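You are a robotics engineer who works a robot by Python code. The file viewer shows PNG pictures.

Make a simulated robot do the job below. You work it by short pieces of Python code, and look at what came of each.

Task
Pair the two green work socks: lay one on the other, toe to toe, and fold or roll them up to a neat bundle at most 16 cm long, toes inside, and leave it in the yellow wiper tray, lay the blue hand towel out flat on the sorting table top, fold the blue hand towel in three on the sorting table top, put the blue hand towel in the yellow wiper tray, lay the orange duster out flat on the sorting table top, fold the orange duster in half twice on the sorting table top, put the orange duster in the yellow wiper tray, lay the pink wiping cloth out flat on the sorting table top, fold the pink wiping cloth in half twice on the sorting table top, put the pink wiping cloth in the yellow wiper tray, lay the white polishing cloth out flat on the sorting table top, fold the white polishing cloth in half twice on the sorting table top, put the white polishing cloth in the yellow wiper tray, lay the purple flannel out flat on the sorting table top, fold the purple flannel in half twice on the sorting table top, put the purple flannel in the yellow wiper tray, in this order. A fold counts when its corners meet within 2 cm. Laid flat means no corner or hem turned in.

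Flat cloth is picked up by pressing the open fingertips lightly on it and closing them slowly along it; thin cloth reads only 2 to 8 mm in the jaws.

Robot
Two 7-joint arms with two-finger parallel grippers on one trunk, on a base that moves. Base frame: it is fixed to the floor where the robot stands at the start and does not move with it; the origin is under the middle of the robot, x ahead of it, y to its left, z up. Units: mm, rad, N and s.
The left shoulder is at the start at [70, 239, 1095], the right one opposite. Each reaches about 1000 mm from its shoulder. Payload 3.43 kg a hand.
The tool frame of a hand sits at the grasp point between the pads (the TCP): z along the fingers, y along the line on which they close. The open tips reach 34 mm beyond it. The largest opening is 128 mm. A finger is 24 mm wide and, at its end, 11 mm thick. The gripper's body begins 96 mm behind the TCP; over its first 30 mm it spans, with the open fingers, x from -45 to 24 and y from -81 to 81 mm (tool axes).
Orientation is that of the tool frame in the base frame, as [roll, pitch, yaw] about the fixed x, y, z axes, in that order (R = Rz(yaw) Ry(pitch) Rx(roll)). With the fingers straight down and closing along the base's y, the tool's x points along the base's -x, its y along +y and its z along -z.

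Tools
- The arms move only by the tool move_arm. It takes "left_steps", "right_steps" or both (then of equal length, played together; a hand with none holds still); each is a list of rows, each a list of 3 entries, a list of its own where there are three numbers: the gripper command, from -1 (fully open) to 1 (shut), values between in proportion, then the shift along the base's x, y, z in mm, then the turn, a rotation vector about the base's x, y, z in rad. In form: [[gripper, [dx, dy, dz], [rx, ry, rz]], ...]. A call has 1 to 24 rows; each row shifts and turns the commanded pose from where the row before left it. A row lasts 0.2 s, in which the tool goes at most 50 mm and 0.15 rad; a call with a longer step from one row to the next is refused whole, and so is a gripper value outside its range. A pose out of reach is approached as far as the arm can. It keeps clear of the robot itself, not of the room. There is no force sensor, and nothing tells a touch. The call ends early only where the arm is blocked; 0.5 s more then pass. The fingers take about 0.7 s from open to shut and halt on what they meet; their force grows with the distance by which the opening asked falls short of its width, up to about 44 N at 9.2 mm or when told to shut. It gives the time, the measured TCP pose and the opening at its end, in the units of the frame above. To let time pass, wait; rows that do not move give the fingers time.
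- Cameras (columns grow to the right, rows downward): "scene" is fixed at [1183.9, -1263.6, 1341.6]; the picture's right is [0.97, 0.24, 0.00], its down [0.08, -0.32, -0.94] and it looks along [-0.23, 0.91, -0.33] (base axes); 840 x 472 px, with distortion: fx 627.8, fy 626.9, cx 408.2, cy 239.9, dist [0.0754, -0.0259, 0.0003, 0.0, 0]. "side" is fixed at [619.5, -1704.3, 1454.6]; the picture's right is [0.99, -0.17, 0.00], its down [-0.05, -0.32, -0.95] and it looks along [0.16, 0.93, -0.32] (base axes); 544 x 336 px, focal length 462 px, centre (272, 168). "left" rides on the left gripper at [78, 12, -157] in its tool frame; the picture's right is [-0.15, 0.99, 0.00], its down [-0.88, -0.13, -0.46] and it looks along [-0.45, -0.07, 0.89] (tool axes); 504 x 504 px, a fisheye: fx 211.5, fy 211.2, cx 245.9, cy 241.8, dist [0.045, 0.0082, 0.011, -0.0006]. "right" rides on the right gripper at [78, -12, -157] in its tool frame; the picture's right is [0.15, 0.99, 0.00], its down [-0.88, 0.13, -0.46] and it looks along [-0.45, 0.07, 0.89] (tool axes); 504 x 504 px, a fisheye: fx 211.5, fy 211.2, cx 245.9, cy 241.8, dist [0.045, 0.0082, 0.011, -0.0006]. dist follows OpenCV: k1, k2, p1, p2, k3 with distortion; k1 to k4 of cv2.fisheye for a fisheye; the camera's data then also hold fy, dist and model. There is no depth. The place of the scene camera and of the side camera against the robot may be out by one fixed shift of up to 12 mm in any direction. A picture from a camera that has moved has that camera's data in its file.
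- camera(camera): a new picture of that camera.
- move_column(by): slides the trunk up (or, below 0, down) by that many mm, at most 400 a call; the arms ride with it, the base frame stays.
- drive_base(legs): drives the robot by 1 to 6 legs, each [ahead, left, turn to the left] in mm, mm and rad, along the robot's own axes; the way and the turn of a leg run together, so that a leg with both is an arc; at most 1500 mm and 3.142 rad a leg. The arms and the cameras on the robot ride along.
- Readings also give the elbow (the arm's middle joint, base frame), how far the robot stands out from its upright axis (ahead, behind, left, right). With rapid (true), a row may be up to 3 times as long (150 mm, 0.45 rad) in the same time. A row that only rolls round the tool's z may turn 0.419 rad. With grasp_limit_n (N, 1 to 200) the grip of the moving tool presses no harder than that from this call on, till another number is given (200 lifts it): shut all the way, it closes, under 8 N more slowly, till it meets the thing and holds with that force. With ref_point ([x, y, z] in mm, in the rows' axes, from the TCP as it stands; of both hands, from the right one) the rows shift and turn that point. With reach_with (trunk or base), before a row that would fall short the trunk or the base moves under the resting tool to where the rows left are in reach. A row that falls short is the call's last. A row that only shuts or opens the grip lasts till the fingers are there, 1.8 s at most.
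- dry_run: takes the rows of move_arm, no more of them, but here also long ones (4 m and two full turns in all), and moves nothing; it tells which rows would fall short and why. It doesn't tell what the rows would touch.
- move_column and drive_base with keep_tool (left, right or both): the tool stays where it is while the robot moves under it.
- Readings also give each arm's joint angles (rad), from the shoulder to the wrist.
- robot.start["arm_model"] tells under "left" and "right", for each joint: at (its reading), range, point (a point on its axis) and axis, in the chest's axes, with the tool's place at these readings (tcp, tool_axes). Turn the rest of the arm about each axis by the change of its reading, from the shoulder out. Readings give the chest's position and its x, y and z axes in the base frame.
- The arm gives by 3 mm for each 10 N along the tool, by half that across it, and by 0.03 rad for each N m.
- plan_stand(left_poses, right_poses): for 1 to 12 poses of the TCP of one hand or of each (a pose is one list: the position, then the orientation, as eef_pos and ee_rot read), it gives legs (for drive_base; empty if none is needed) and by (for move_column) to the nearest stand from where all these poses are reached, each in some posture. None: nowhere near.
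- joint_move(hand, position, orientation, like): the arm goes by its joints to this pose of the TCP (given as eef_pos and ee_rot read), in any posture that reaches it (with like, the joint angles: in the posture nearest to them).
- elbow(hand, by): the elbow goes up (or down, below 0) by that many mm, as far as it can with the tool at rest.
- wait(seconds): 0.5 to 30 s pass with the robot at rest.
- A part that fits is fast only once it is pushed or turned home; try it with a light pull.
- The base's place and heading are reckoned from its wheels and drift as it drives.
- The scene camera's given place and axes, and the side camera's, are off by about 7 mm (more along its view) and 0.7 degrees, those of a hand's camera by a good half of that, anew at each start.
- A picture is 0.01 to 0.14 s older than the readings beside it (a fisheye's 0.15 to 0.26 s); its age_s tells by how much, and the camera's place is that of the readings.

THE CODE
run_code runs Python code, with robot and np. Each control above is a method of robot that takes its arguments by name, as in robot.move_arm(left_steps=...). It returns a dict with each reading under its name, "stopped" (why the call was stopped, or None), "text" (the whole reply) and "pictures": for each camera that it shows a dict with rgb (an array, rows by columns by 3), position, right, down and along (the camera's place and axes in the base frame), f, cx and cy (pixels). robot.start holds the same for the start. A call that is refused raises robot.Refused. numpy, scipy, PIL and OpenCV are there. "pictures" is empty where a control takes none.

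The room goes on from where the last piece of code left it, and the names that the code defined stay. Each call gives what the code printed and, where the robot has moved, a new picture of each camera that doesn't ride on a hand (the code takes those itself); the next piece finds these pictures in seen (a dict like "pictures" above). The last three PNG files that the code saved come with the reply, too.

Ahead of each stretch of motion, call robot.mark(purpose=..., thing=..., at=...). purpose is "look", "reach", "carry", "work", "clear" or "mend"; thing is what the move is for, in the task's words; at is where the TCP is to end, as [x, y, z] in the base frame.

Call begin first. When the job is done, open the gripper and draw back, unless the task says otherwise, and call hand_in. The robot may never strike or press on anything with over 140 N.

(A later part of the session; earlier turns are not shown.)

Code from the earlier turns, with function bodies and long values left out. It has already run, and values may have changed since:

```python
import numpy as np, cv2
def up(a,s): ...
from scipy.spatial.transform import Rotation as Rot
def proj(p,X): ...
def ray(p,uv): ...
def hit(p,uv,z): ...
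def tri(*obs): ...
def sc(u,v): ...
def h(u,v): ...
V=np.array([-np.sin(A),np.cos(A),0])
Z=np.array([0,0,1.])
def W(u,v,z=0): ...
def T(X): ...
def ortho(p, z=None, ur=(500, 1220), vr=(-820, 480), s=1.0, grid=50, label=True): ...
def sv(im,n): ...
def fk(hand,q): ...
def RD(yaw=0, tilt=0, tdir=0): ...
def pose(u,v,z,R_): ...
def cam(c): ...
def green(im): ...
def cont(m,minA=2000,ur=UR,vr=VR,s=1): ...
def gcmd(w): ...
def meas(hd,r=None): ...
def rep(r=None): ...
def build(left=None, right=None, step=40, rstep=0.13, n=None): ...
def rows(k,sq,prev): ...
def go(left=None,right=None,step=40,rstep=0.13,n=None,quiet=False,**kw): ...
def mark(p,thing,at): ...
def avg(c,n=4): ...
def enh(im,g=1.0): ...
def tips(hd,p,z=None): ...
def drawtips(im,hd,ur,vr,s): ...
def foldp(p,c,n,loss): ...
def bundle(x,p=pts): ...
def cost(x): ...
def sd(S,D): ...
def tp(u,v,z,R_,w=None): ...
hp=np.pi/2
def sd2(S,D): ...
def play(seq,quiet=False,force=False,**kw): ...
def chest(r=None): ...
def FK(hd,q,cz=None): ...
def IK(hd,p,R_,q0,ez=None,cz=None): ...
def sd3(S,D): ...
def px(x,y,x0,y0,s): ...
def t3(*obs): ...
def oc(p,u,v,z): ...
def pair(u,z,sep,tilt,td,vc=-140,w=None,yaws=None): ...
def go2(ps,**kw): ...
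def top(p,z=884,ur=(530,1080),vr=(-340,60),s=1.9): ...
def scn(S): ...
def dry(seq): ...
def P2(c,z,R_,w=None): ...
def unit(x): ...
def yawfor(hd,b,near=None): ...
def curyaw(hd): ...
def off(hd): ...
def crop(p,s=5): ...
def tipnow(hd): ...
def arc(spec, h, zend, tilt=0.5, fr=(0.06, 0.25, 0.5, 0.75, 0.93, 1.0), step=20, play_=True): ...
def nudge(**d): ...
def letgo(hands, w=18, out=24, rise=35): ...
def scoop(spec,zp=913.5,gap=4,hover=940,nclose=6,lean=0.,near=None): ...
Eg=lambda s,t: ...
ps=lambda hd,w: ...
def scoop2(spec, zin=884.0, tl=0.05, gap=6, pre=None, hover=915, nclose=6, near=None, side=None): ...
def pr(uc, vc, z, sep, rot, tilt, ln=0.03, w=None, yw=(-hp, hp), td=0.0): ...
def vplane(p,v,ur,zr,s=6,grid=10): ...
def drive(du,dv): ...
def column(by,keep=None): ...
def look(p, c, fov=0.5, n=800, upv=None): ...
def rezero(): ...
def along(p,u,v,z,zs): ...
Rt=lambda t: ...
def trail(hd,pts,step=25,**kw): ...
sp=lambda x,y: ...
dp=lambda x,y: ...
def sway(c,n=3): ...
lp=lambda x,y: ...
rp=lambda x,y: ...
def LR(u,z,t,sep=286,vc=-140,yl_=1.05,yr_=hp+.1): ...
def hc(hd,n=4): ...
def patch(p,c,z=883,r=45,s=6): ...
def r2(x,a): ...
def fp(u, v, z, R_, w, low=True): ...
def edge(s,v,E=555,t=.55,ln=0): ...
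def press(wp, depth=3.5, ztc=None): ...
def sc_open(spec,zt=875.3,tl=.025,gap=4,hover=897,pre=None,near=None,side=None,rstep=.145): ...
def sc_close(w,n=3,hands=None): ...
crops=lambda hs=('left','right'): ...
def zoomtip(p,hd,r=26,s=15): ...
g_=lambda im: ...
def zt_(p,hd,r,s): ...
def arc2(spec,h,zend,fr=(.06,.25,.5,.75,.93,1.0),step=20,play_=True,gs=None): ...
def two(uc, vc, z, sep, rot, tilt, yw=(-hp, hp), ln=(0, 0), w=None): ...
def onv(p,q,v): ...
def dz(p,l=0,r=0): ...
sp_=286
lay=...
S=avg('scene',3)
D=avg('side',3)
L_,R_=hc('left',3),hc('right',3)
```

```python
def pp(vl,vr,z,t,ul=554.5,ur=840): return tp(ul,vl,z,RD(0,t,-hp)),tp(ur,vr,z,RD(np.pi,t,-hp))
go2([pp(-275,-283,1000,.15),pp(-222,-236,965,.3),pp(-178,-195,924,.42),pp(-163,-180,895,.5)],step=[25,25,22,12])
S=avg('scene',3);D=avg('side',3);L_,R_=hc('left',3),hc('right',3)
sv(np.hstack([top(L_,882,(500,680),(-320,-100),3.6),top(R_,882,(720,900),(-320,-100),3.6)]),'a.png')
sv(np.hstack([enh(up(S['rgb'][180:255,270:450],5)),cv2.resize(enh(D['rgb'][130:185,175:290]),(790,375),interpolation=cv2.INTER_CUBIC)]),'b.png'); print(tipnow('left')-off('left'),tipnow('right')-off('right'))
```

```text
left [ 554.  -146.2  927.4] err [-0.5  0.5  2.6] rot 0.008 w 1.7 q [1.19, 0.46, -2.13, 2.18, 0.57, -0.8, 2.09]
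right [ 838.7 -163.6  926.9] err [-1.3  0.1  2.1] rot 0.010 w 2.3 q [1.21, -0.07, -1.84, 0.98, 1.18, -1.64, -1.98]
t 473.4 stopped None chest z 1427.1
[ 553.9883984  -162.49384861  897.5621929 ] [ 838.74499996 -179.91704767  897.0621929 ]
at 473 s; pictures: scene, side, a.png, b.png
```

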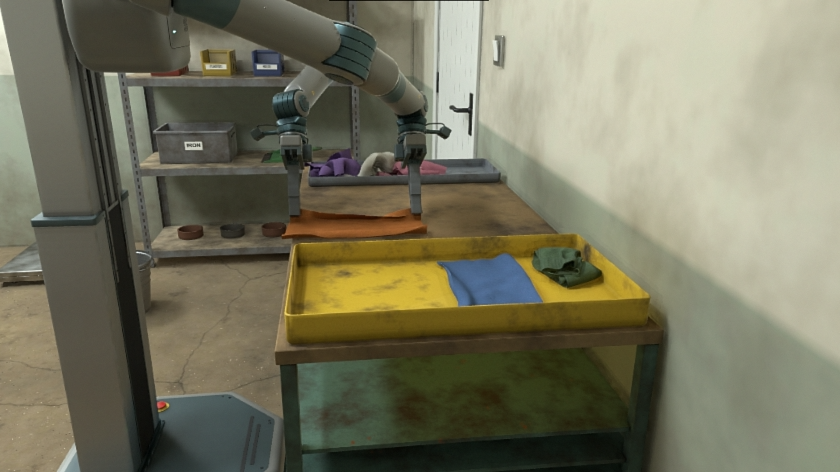

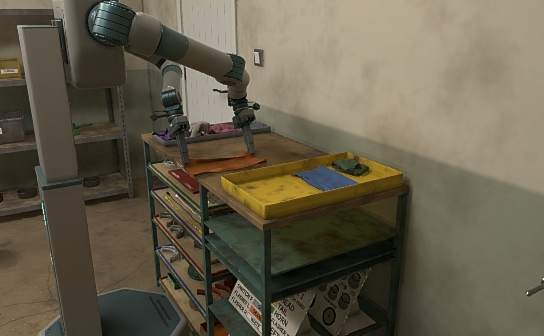

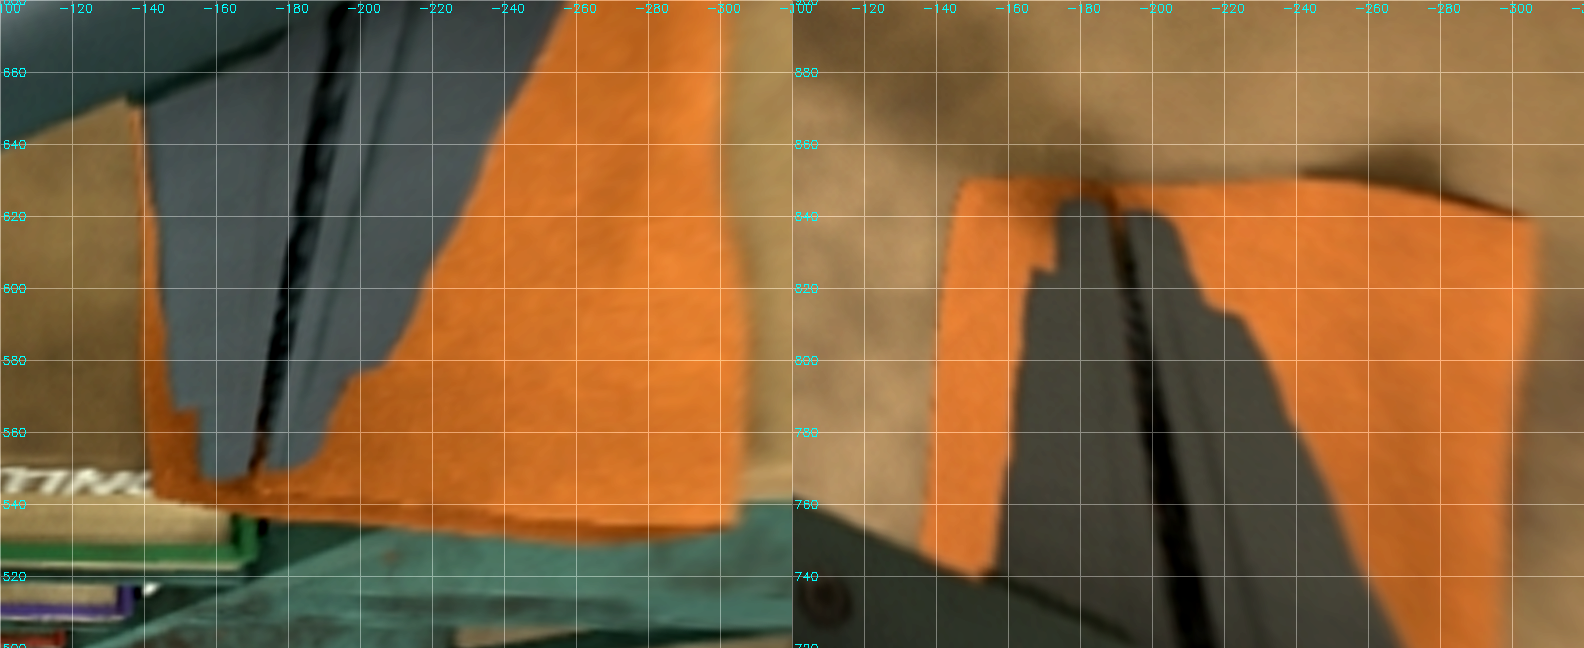

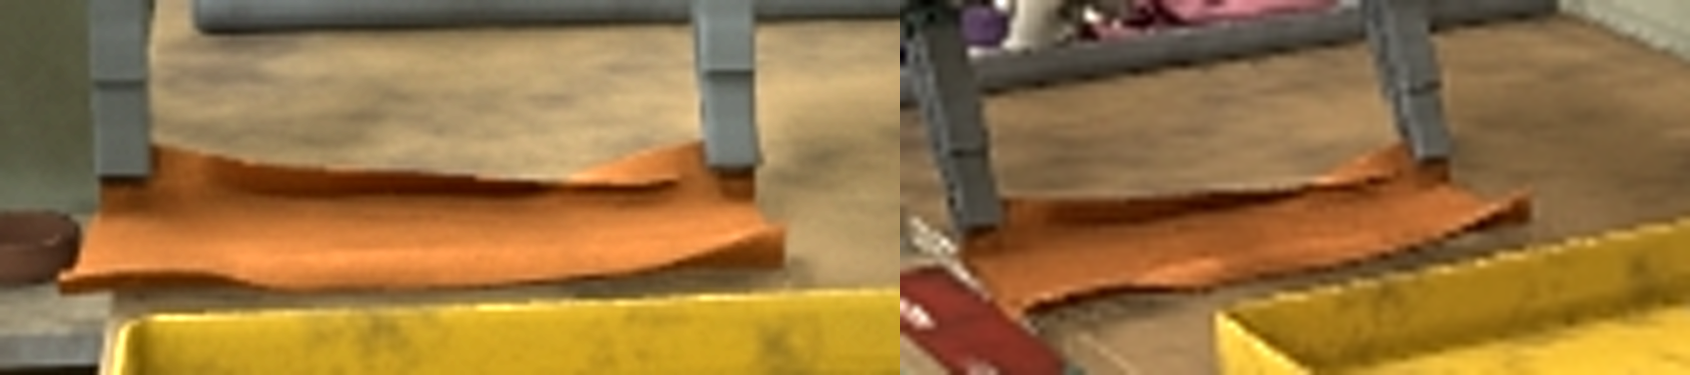

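```python
mark('clear','orange duster',(690,-100,970))
nudge(left=(-2,0,-3),right=(-1,2,-2))
letgo(['left','right'],w=22,out=26,rise=40)
S=avg('scene',3);D=avg('side',3);L_,R_=hc('left',4),hc('right',4)
sv(np.hstack([top(L_,883,(500,680),(-320,-100),3.6),top(R_,883,(720,900),(-320,-100),3.6)]),'a.png')
sv(np.hstack([enh(up(S['rgb'][180:255,270:450],5)),cv2.resize(enh(D['rgb'][130:185,175:290]),(790,375),interpolation=cv2.INTER_CUBIC)]),'b.png')
```

```text
at 477 s; pictures: scene, side, a.png, b.png
```

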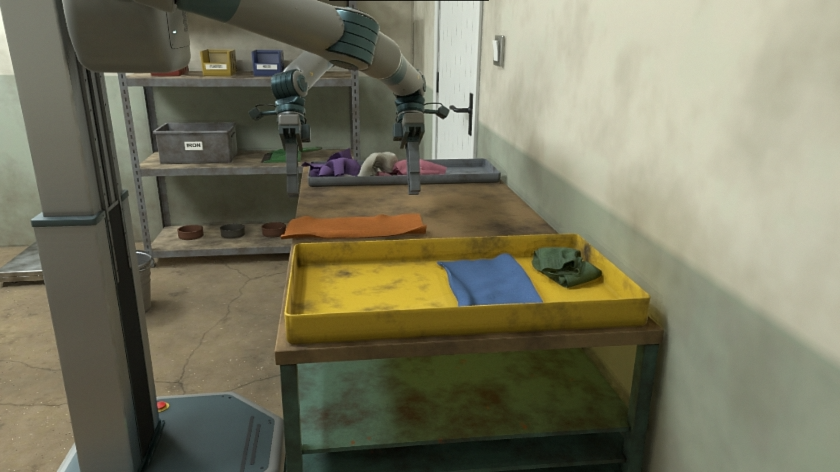

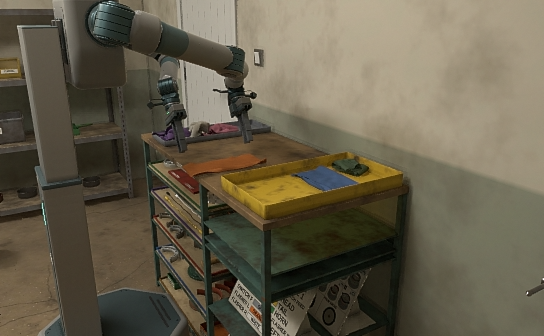

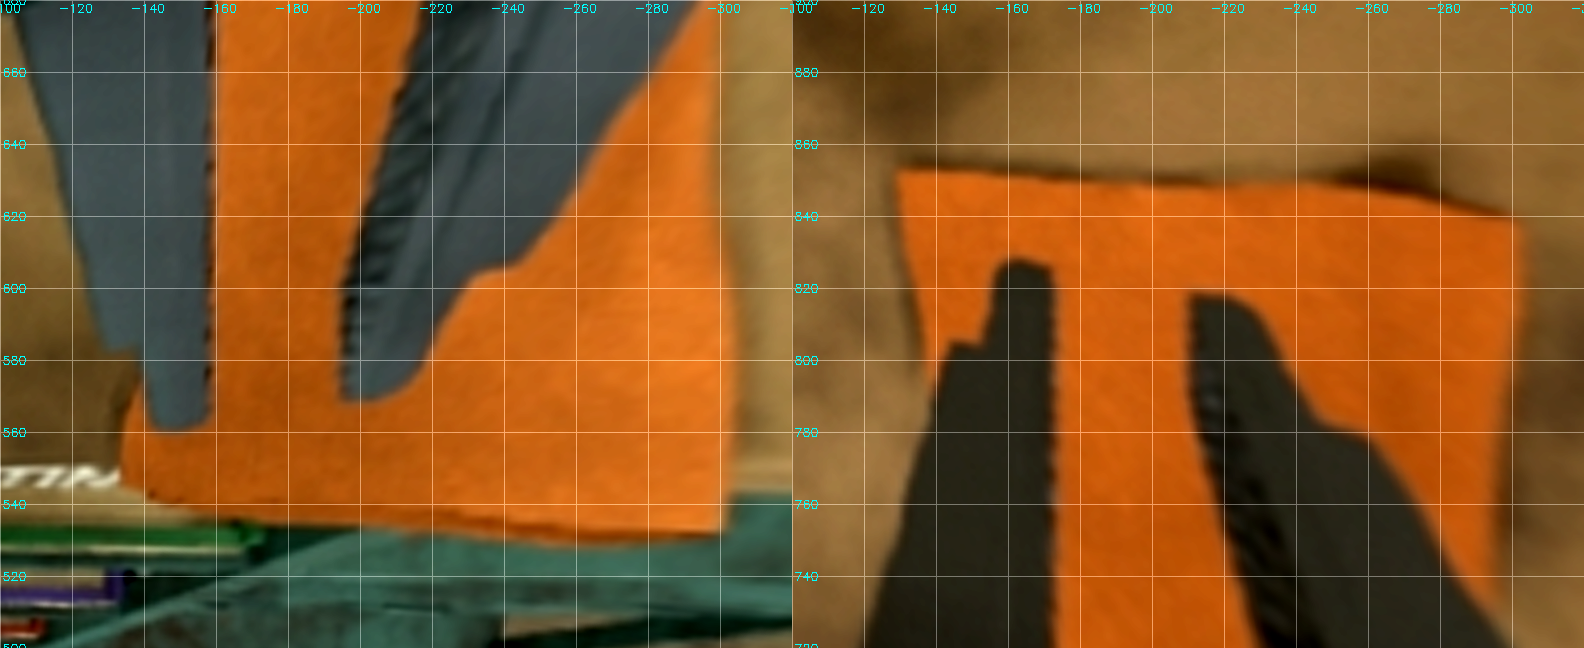

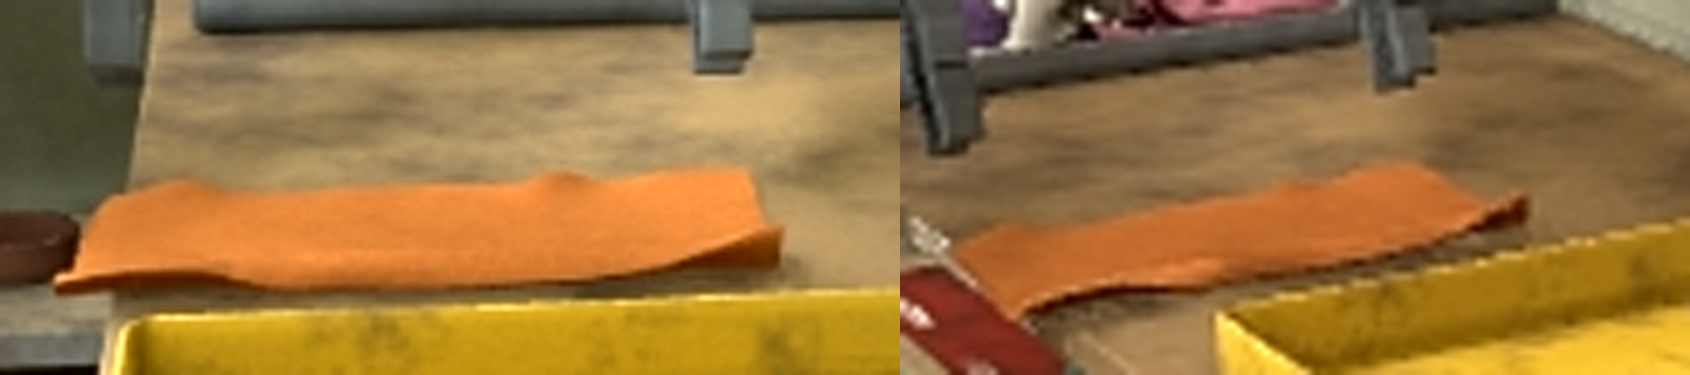

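```python
L_,R_=hc('left',10),hc('right',10);S=avg('scene',10)
sv(np.hstack([patch(L_,(555,-160),s=8),patch(R_,(835,-155),s=8)]),'a.png')
sv(enh(up(S['rgb'][205:245,370:435],18)),'b.png'); print(T(R_['position']))
```

```text
[ 919.27656238  -54.42871614 1104.2720003 ]
at 477 s; pictures: a.png, b.png
```

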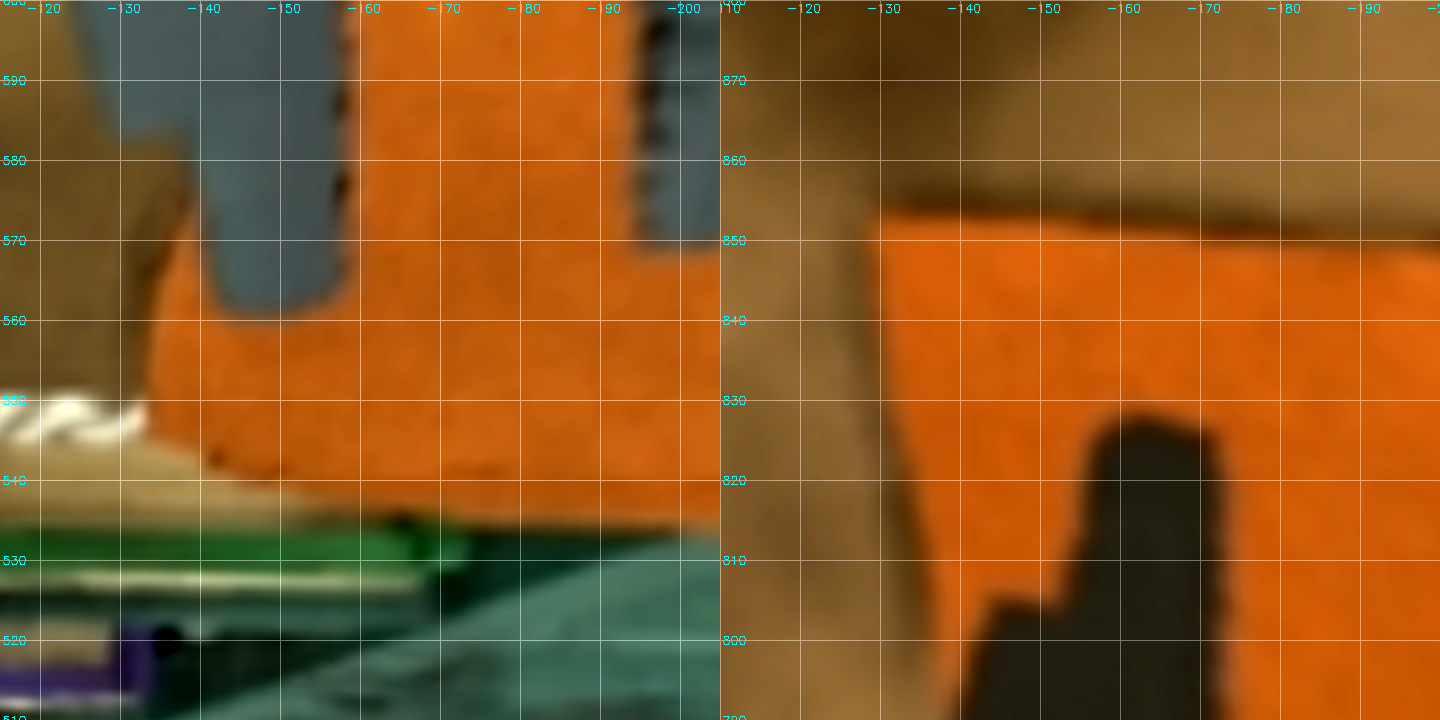

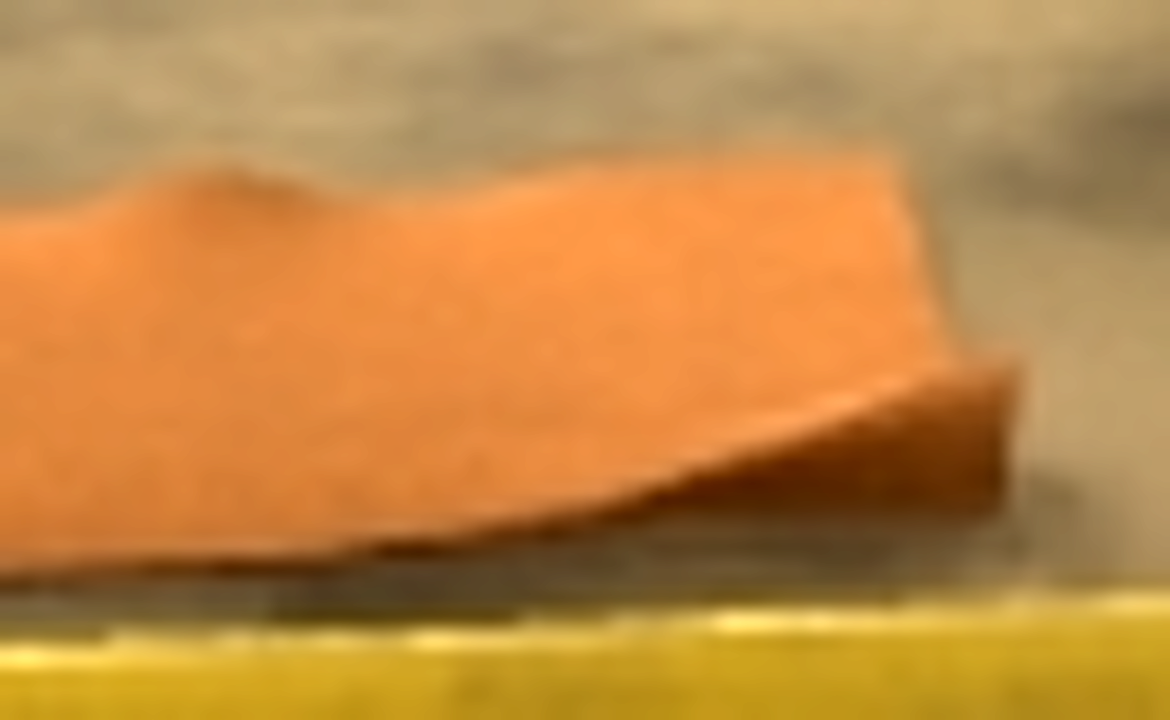

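```python
def RE(s,t,ln): return Rot.from_rotvec(np.cross(-Z,-s*V)*ln)*RD(-s*hp,t,0)
mark('work','orange duster',(826,-245,915))
Rs=RD(2.6)
go([tp(545,-110,935,RD(-.8,.3,-.8),40),tp(535,-110,925,RE(1,.4,.2),60)],[tp(826,-228,905,Rs,0),tp(826,-228,878.6,Rs)],step=[30,9],rstep=.145,quiet=True)
a=hc('right',4)
go(right=[tp(826,-243,878.6,Rs)],step=6)
R_=hc('right',4);S=avg('scene',4)
sv(np.hstack([top(x,883,(760,900),(-320,-100),3.6) for x in (a,R_)]),'a.png'); sv(enh(up(S['rgb'][205:245,370:435],14)),'b.png')
```

```text
left [ 521.8 -102.9  957.1] err [0.  0.9 1.4] rot 0.009 w 60.0 q [1.15, 0.23, -2.27, 2.44, 0.29, -1.63, 0.9]
right [ 824.7 -243.7  916. ] err [-1.3 -0.7  3.4] rot 0.011 w 0.0 q [1.12, 0.4, -1.61, 1.44, 1.19, -1.31, -1.51]
t 481.8 stopped None chest z 1429.9
at 482 s; pictures: scene, side, a.png, b.png
```

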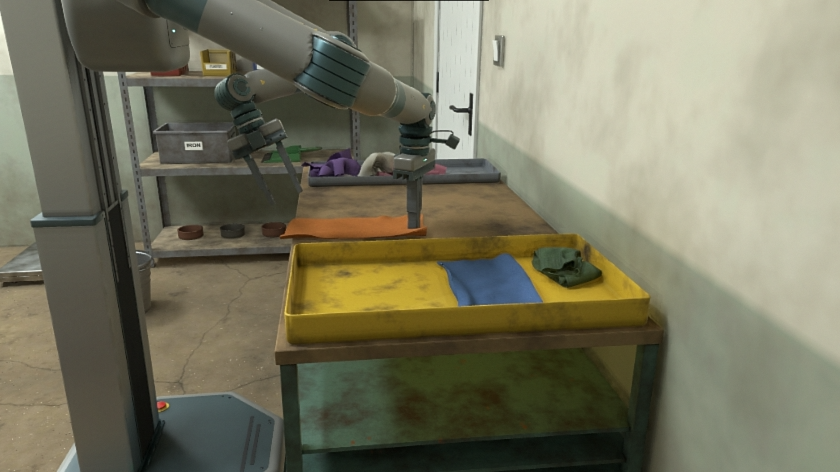

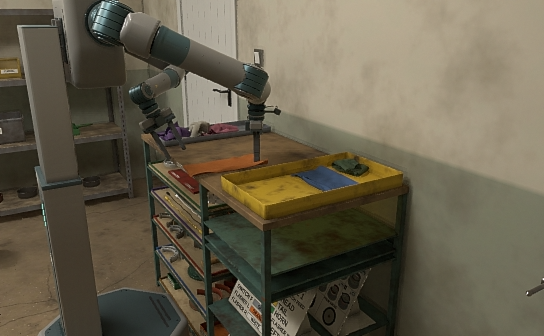

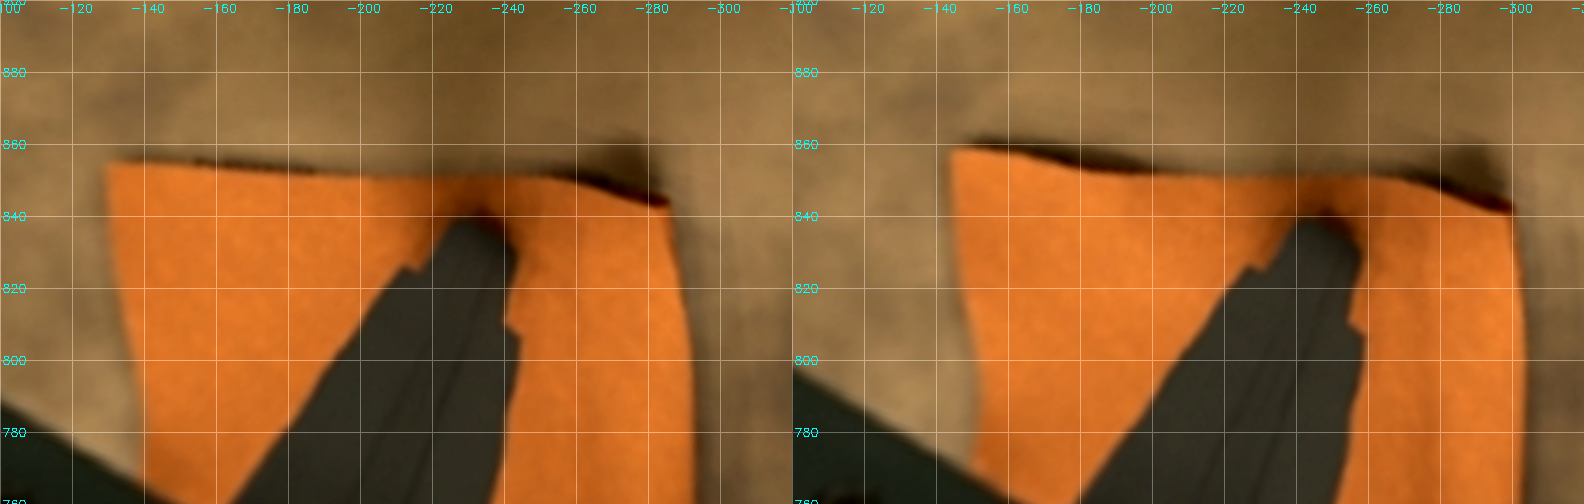

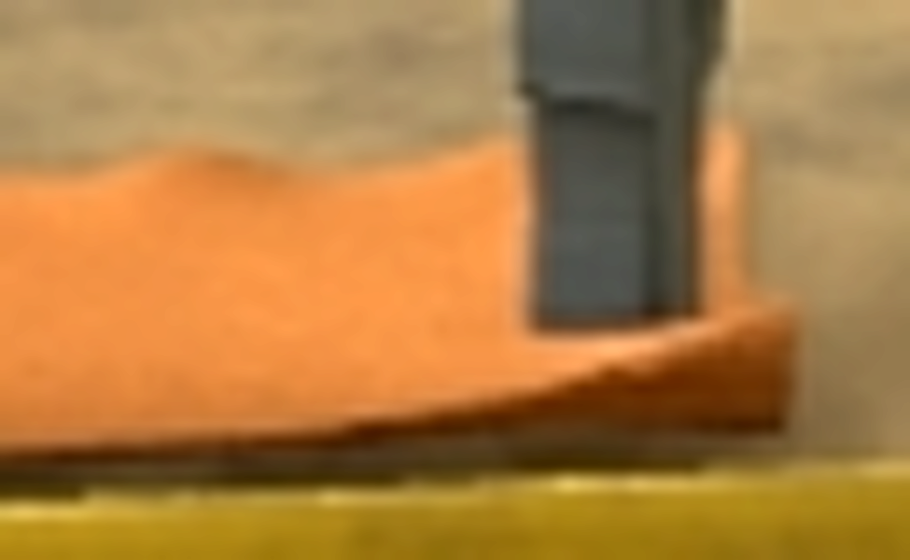

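```python
R_=hc('right',12);S=avg('scene',12);D=avg('side',12)
sv(np.hstack([look(R_,(845,-280,888),.45,800),cv2.resize(enh(D['rgb'][148:176,240:280]),(800,560),interpolation=cv2.INTER_CUBIC)]),'a.png')
sv(vplane(S,-302,(720,880),(865,925),8),'b.png'); print(T(R_['position']))
```

```text
[ 900.58827149 -279.21523135 1072.26850043]
at 482 s; pictures: a.png, b.png
```

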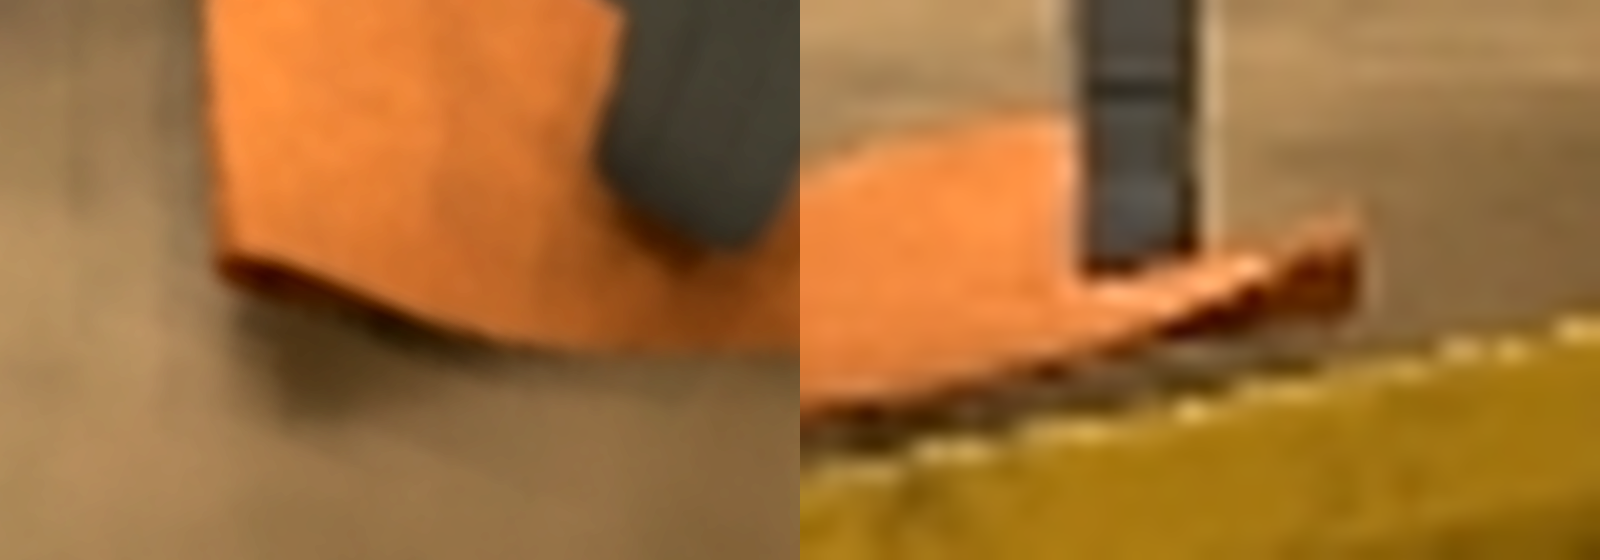

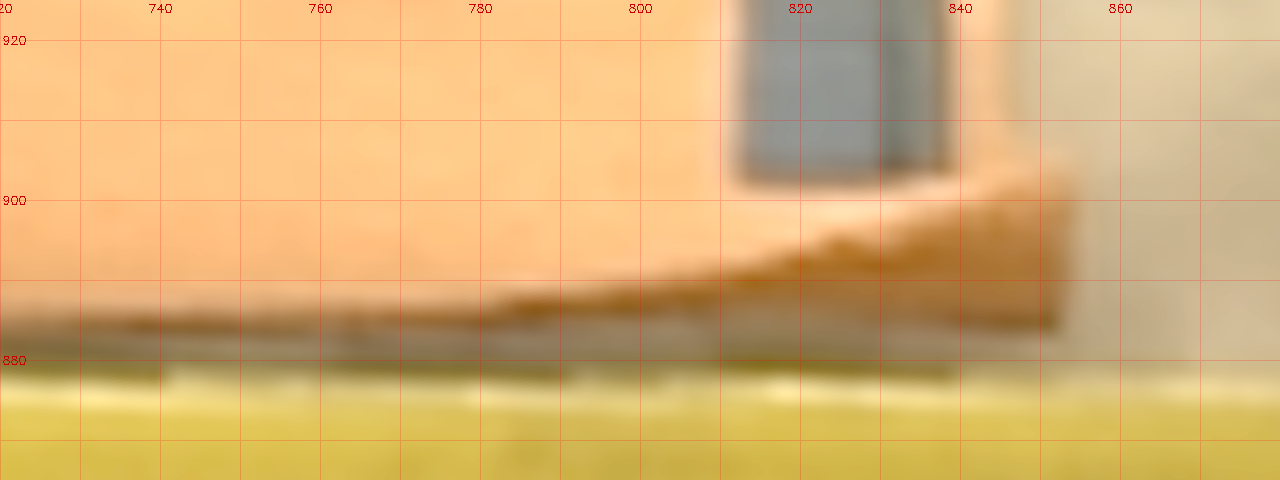

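```python
Rs=RD(hp+.1)
go(right=[tp(828,-250,900,RD(2.3)),tp(836,-294,905,Rs),tp(838,-300,891,Rs),tp(838,-309,879.5,Rs),tp(838,-309,902,Rs)],step=[15,20,6,6,12],rstep=.145)
R_=hc('right',6);S=avg('scene',6)
sv(top(R_,883,(760,900),(-340,-100),4),'a.png'); sv(enh(up(S['rgb'][205:245,370:435],14)),'b.png')
```

```text
left [ 521.9 -103.2  957. ] err [0.1 0.5 1.3] rot 0.009 w 60.0 q [1.15, 0.23, -2.27, 2.44, 0.29, -1.64, 0.9]
right [ 838.1 -309.1  938.4] err [ 0.1 -0.1  2.4] rot 0.008 w 0.0 q [1.09, 0.52, -1.48, 1.48, 1.17, -1.38, -0.7]
t 486.2 stopped None chest z 1428.8
at 486 s; pictures: scene, side, a.png, b.png
```

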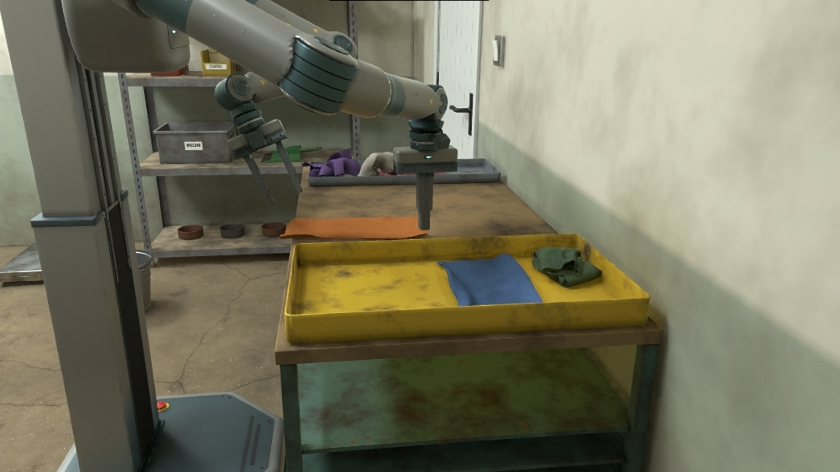

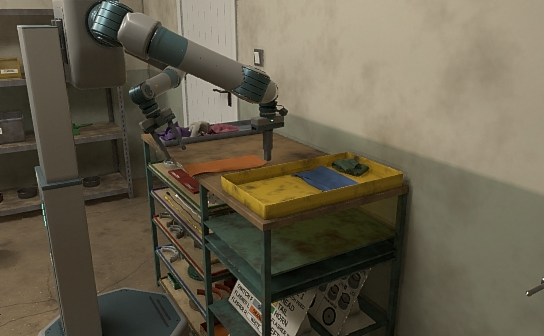

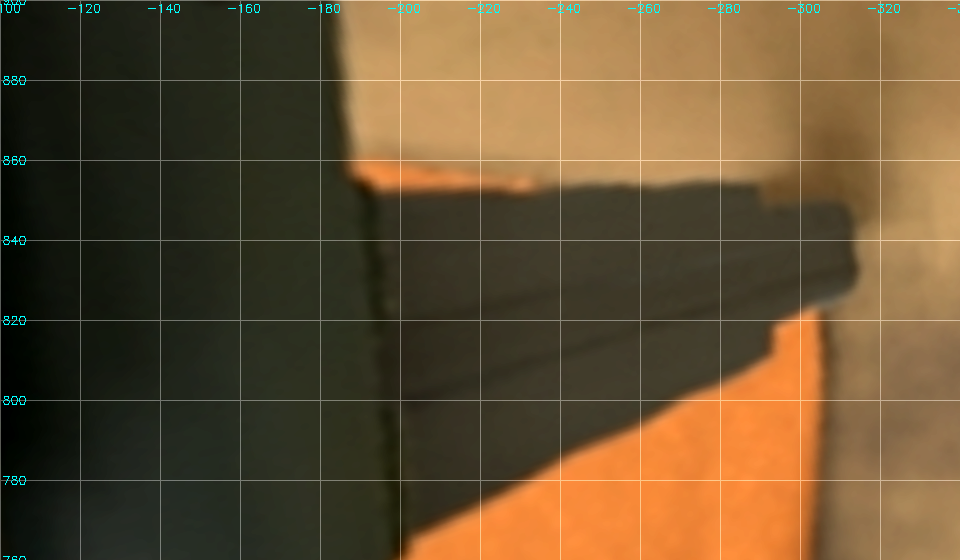

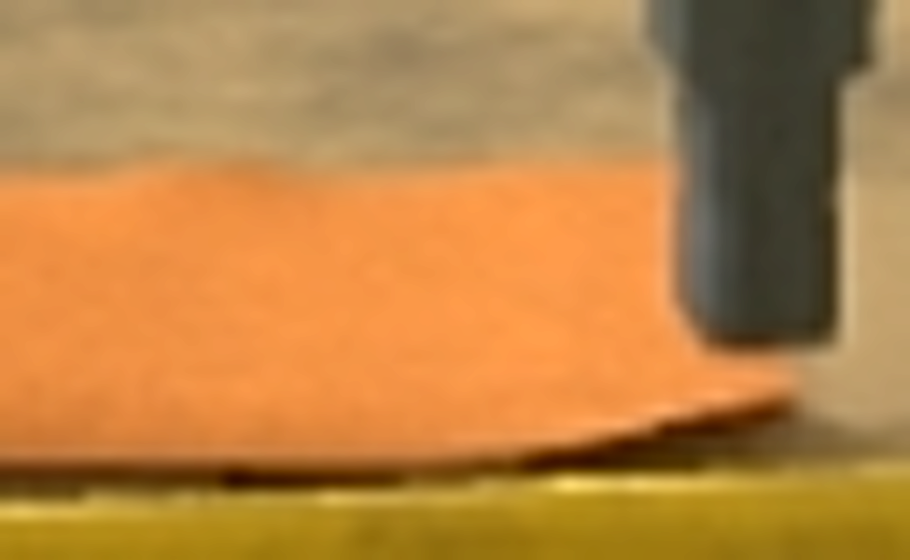

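```python
mark('reach','orange duster',(530,-222,912))
go(right=[tp(740,-270,935,RD(1.0,.1,0),40)],step=35,quiet=True)
R_=hc('right',8);L_=hc('left',6)
sv(np.hstack([top(R_,883,(760,900),(-330,-110),4),top(L_,883,(500,640),(-330,-110),4)]),'a.png'); sv(np.hstack([patch(R_,(845,-165),s=8),patch(L_,(555,-160),s=8)]),'b.png')
```

```text
at 488 s; pictures: scene, side, a.png, b.png
```

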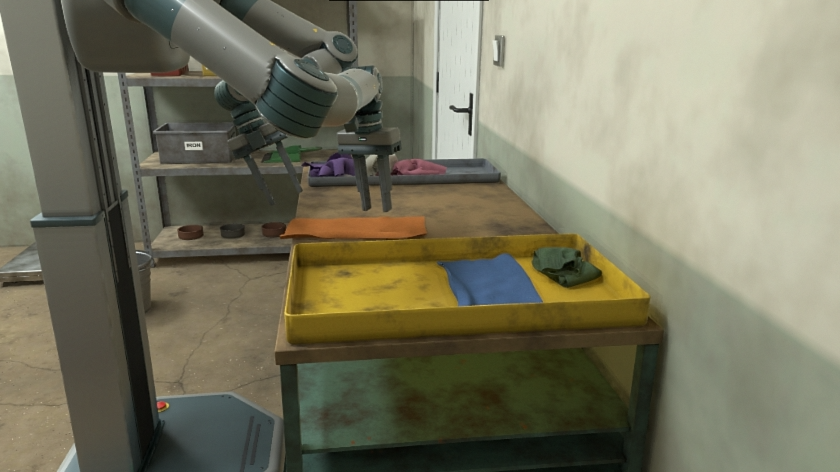

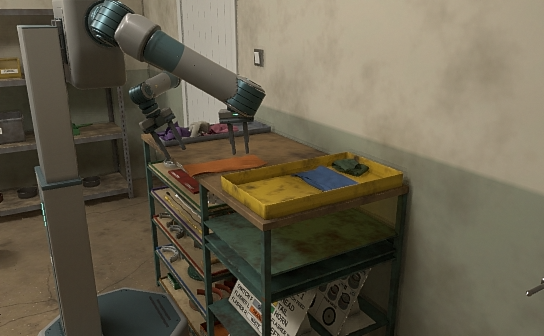

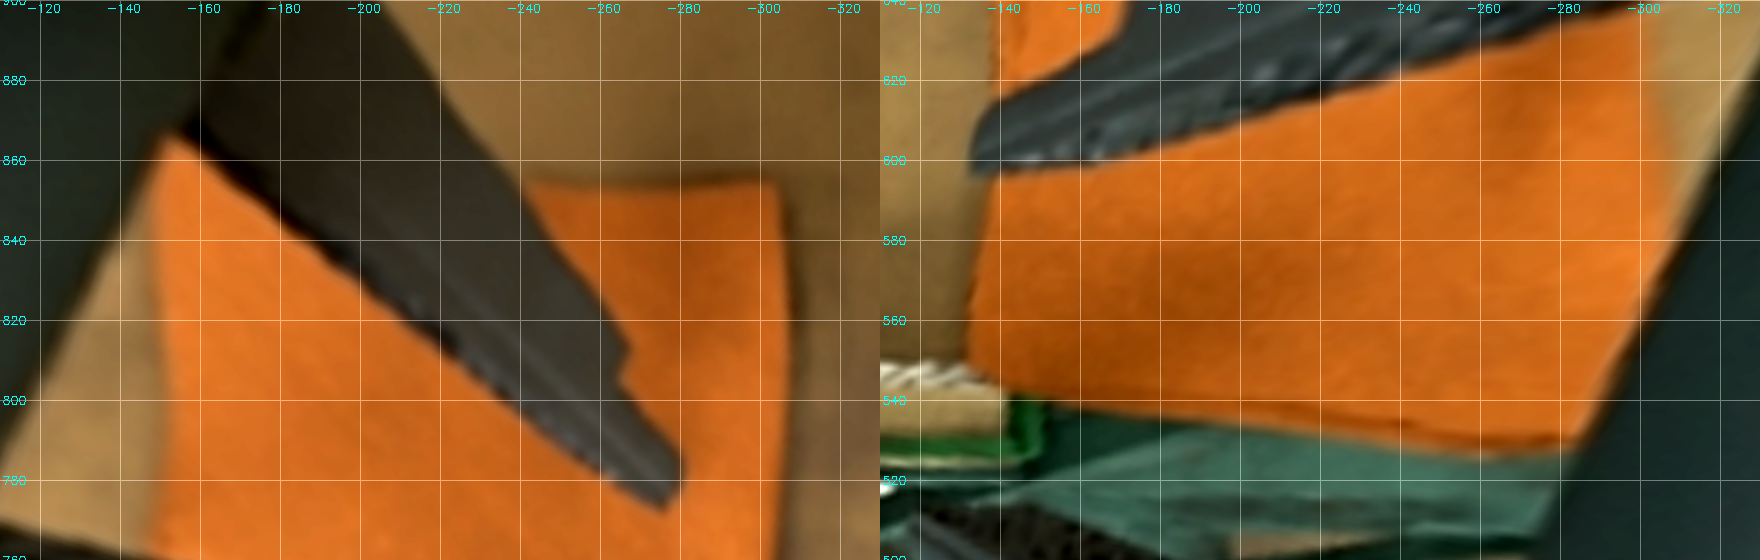

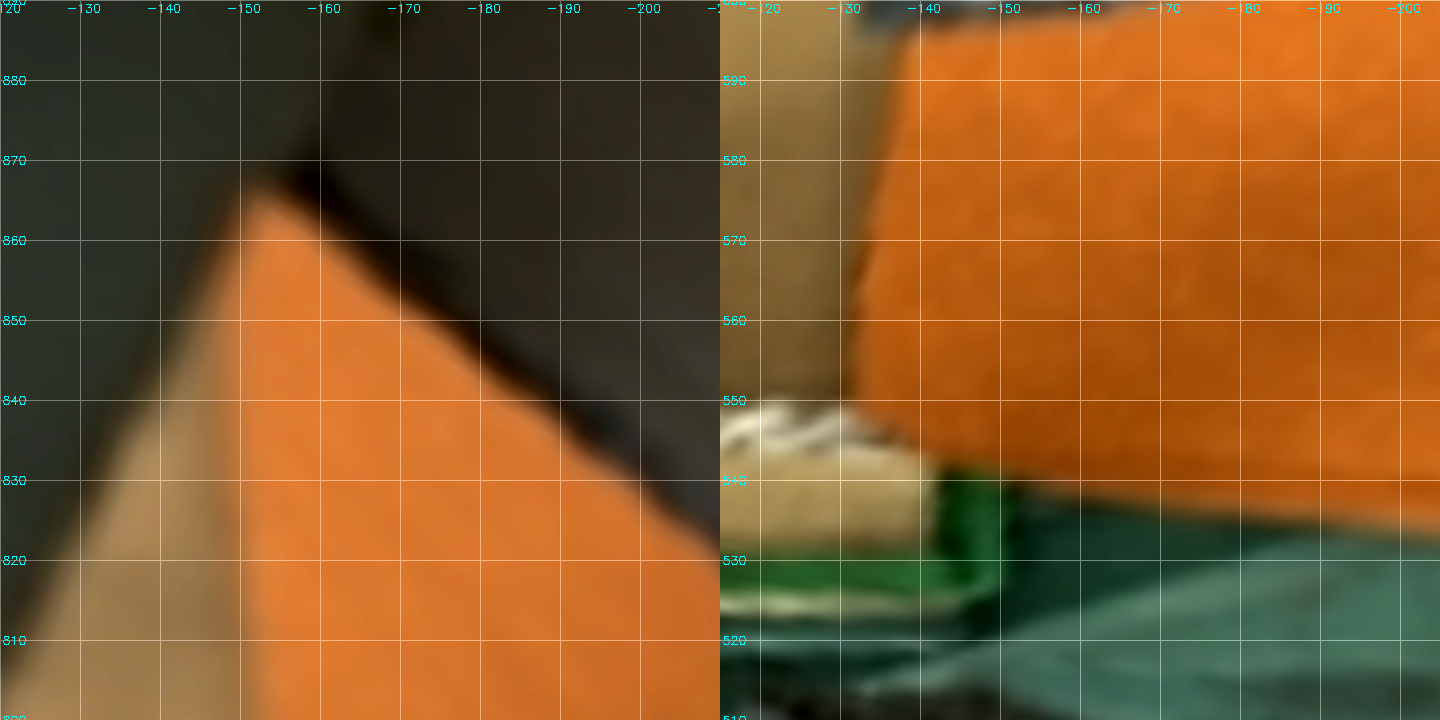

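```python
def fu(u,v,z,R_,w):
    y=T(R_.apply([0,1,0])); y=y if y[2]>0 else -y
    c=np.array([u,v,z])-y*w/2; return tp(c[0],c[1],c[2],R_,w)
Rl,Rr=RE(1,.5,.2),RE(-1,.5,.2)
wl=[fu(578,-150,915,Rl,66),fu(578,-156,900,Rl,66),fu(578,-156,882,Rl,66),fu(571,-156,882,Rl,66),fu(571,-156,890,Rl,70),fp(546,-155,853,Rl,72)]
wr=[tp(620,-290,930,RE(-1,.3,.15),55),fp(505,-287,885,Rr,70),fp(505,-287,856,Rr,70),fp(505,-287,856,Rr,70),fp(505,-287,856,Rr,70),fp(534,-287,855,Rr,72)]
print(dry(build(wl,wr,[35,35,10,7,8,14],.145)))
go(wl,wr,step=[35,35,10,7,8,14],rstep=.145)
S=avg('scene',3);D=avg('side',3); sv(crops(),'a.png'); sv(sd2(S,D),'b.png')
```

```text
every row is in reach
left [ 561.4 -146.5  900.8] err [ 0.1 -0.9  1.6] rot 0.007 w 71.9 q [1.06, 0.18, -2.24, 2.19, 0.21, -1.57, 0.83]
right [ 548.  -296.9  904.7] err [-1.3 -0.5  3.5] rot 0.010 w 72.4 q [0.59, 0.83, -1.74, 2.38, -0.07, -1.36, 0.22]
t 492.4 stopped None chest z 1427.8
at 492 s; pictures: scene, side, a.png, b.png
```

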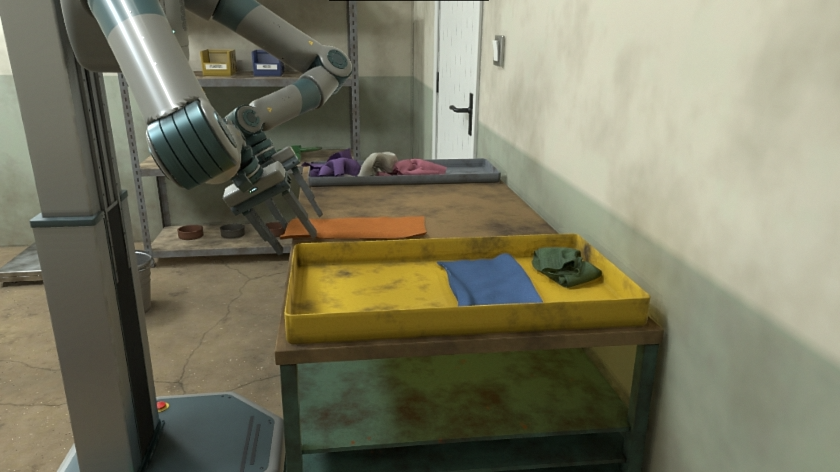

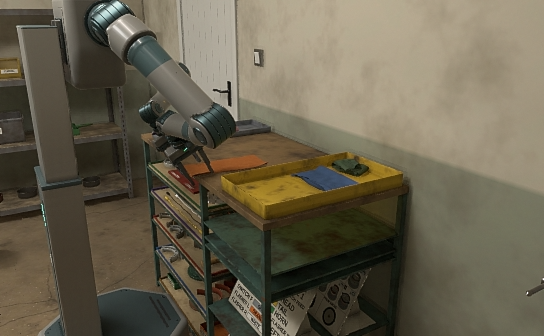

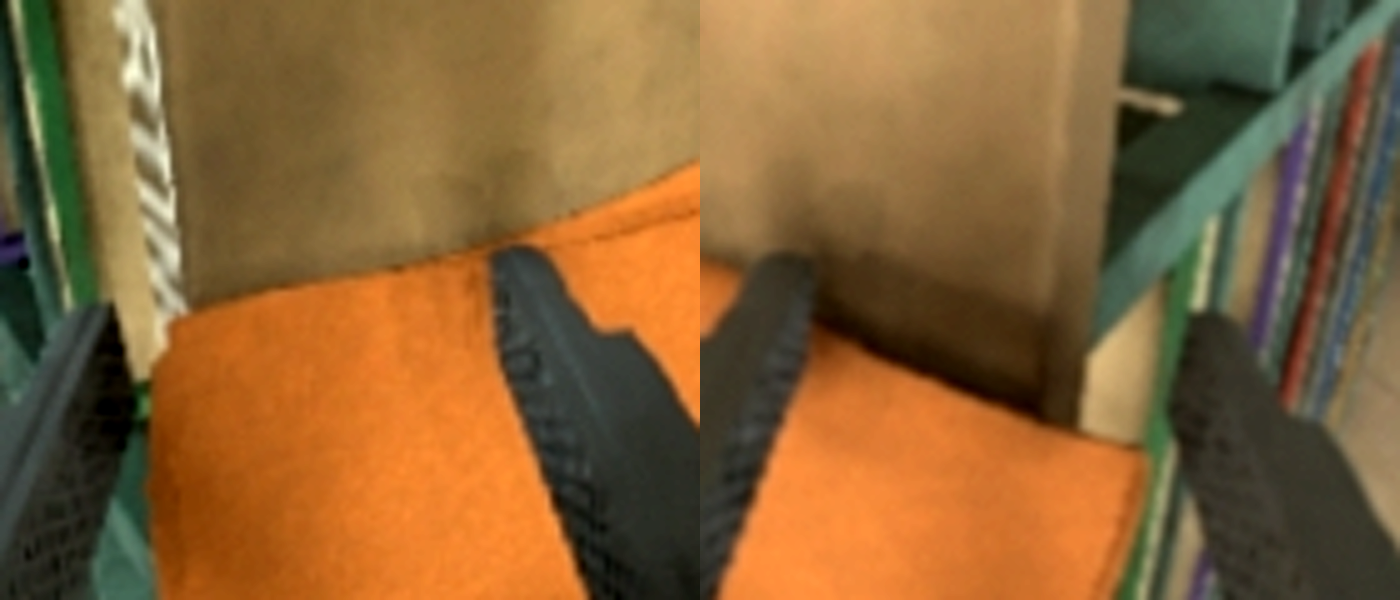

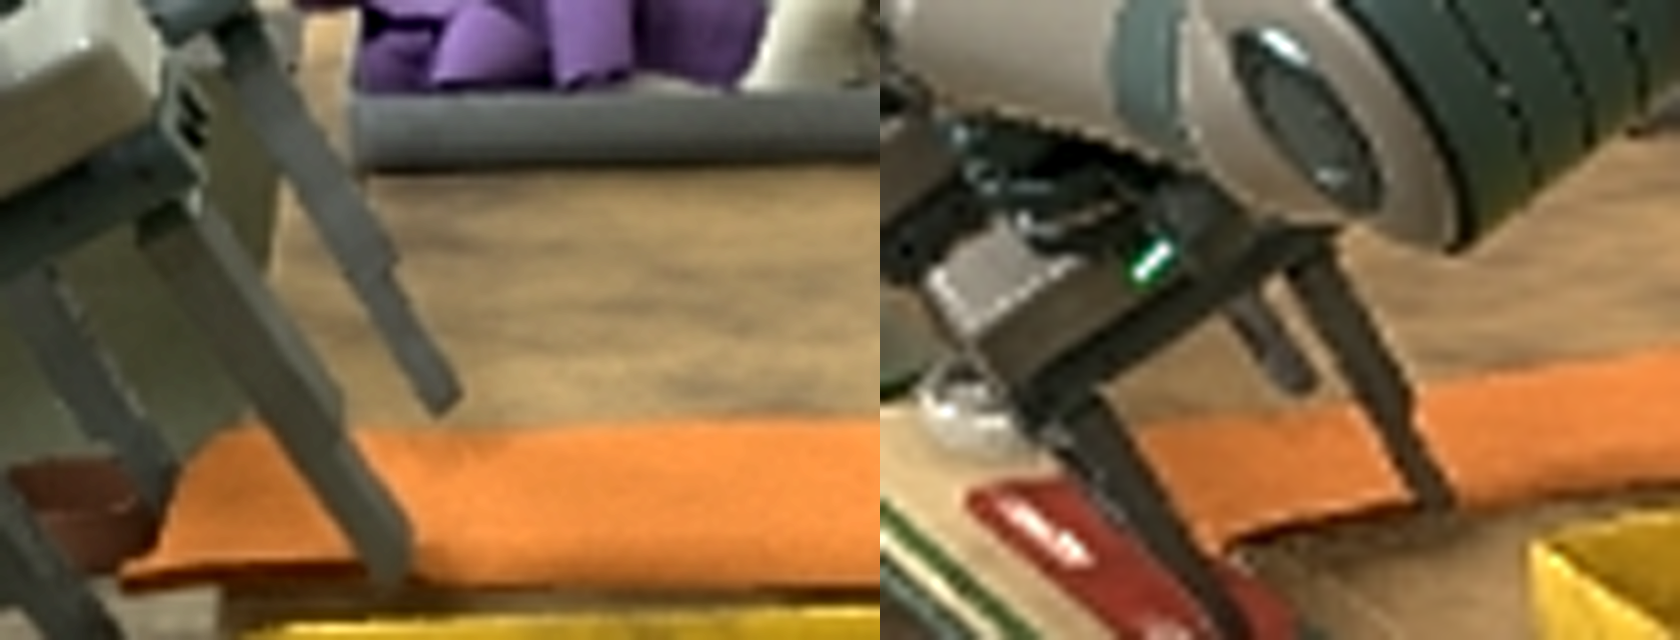

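```python
L_,R_=hc('left',6),hc('right',6);S=avg('scene',6)
def uvp(p,ur,vr,zs,s=5): return np.hstack([top(p,z,ur,vr,s) for z in zs])
sv(np.hstack([uvp(R_,(510,610),(-330,-240),(892,)),uvp(L_,(510,610),(-190,-100),(878,)),cv2.resize(vplane(S,-290,(510,610),(850,930),6),(625,500))]),'a.png'); print(T(R_['position']),T(L_['position']))
```

```text
[ 483.4915096  -407.50632478 1029.17723802] [ 497.3313531   -41.51528551 1027.30721461]
at 492 s; pictures: a.png
```

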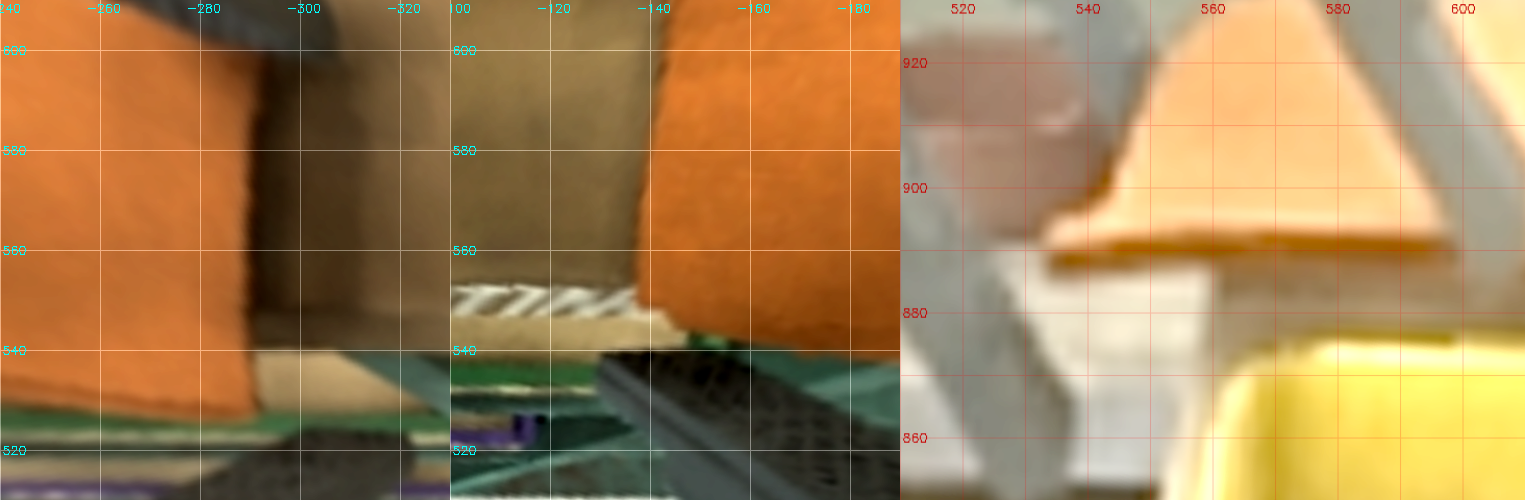

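```python
pl=hc('left'); pr_=hc('right')
sv(np.hstack([pl['rgb'],pr_['rgb']]),'a.png')
ps=avg('scene',4); sv(ps['rgb'],'b.png')
```

```text
at 492 s; pictures: a.png, b.png
```

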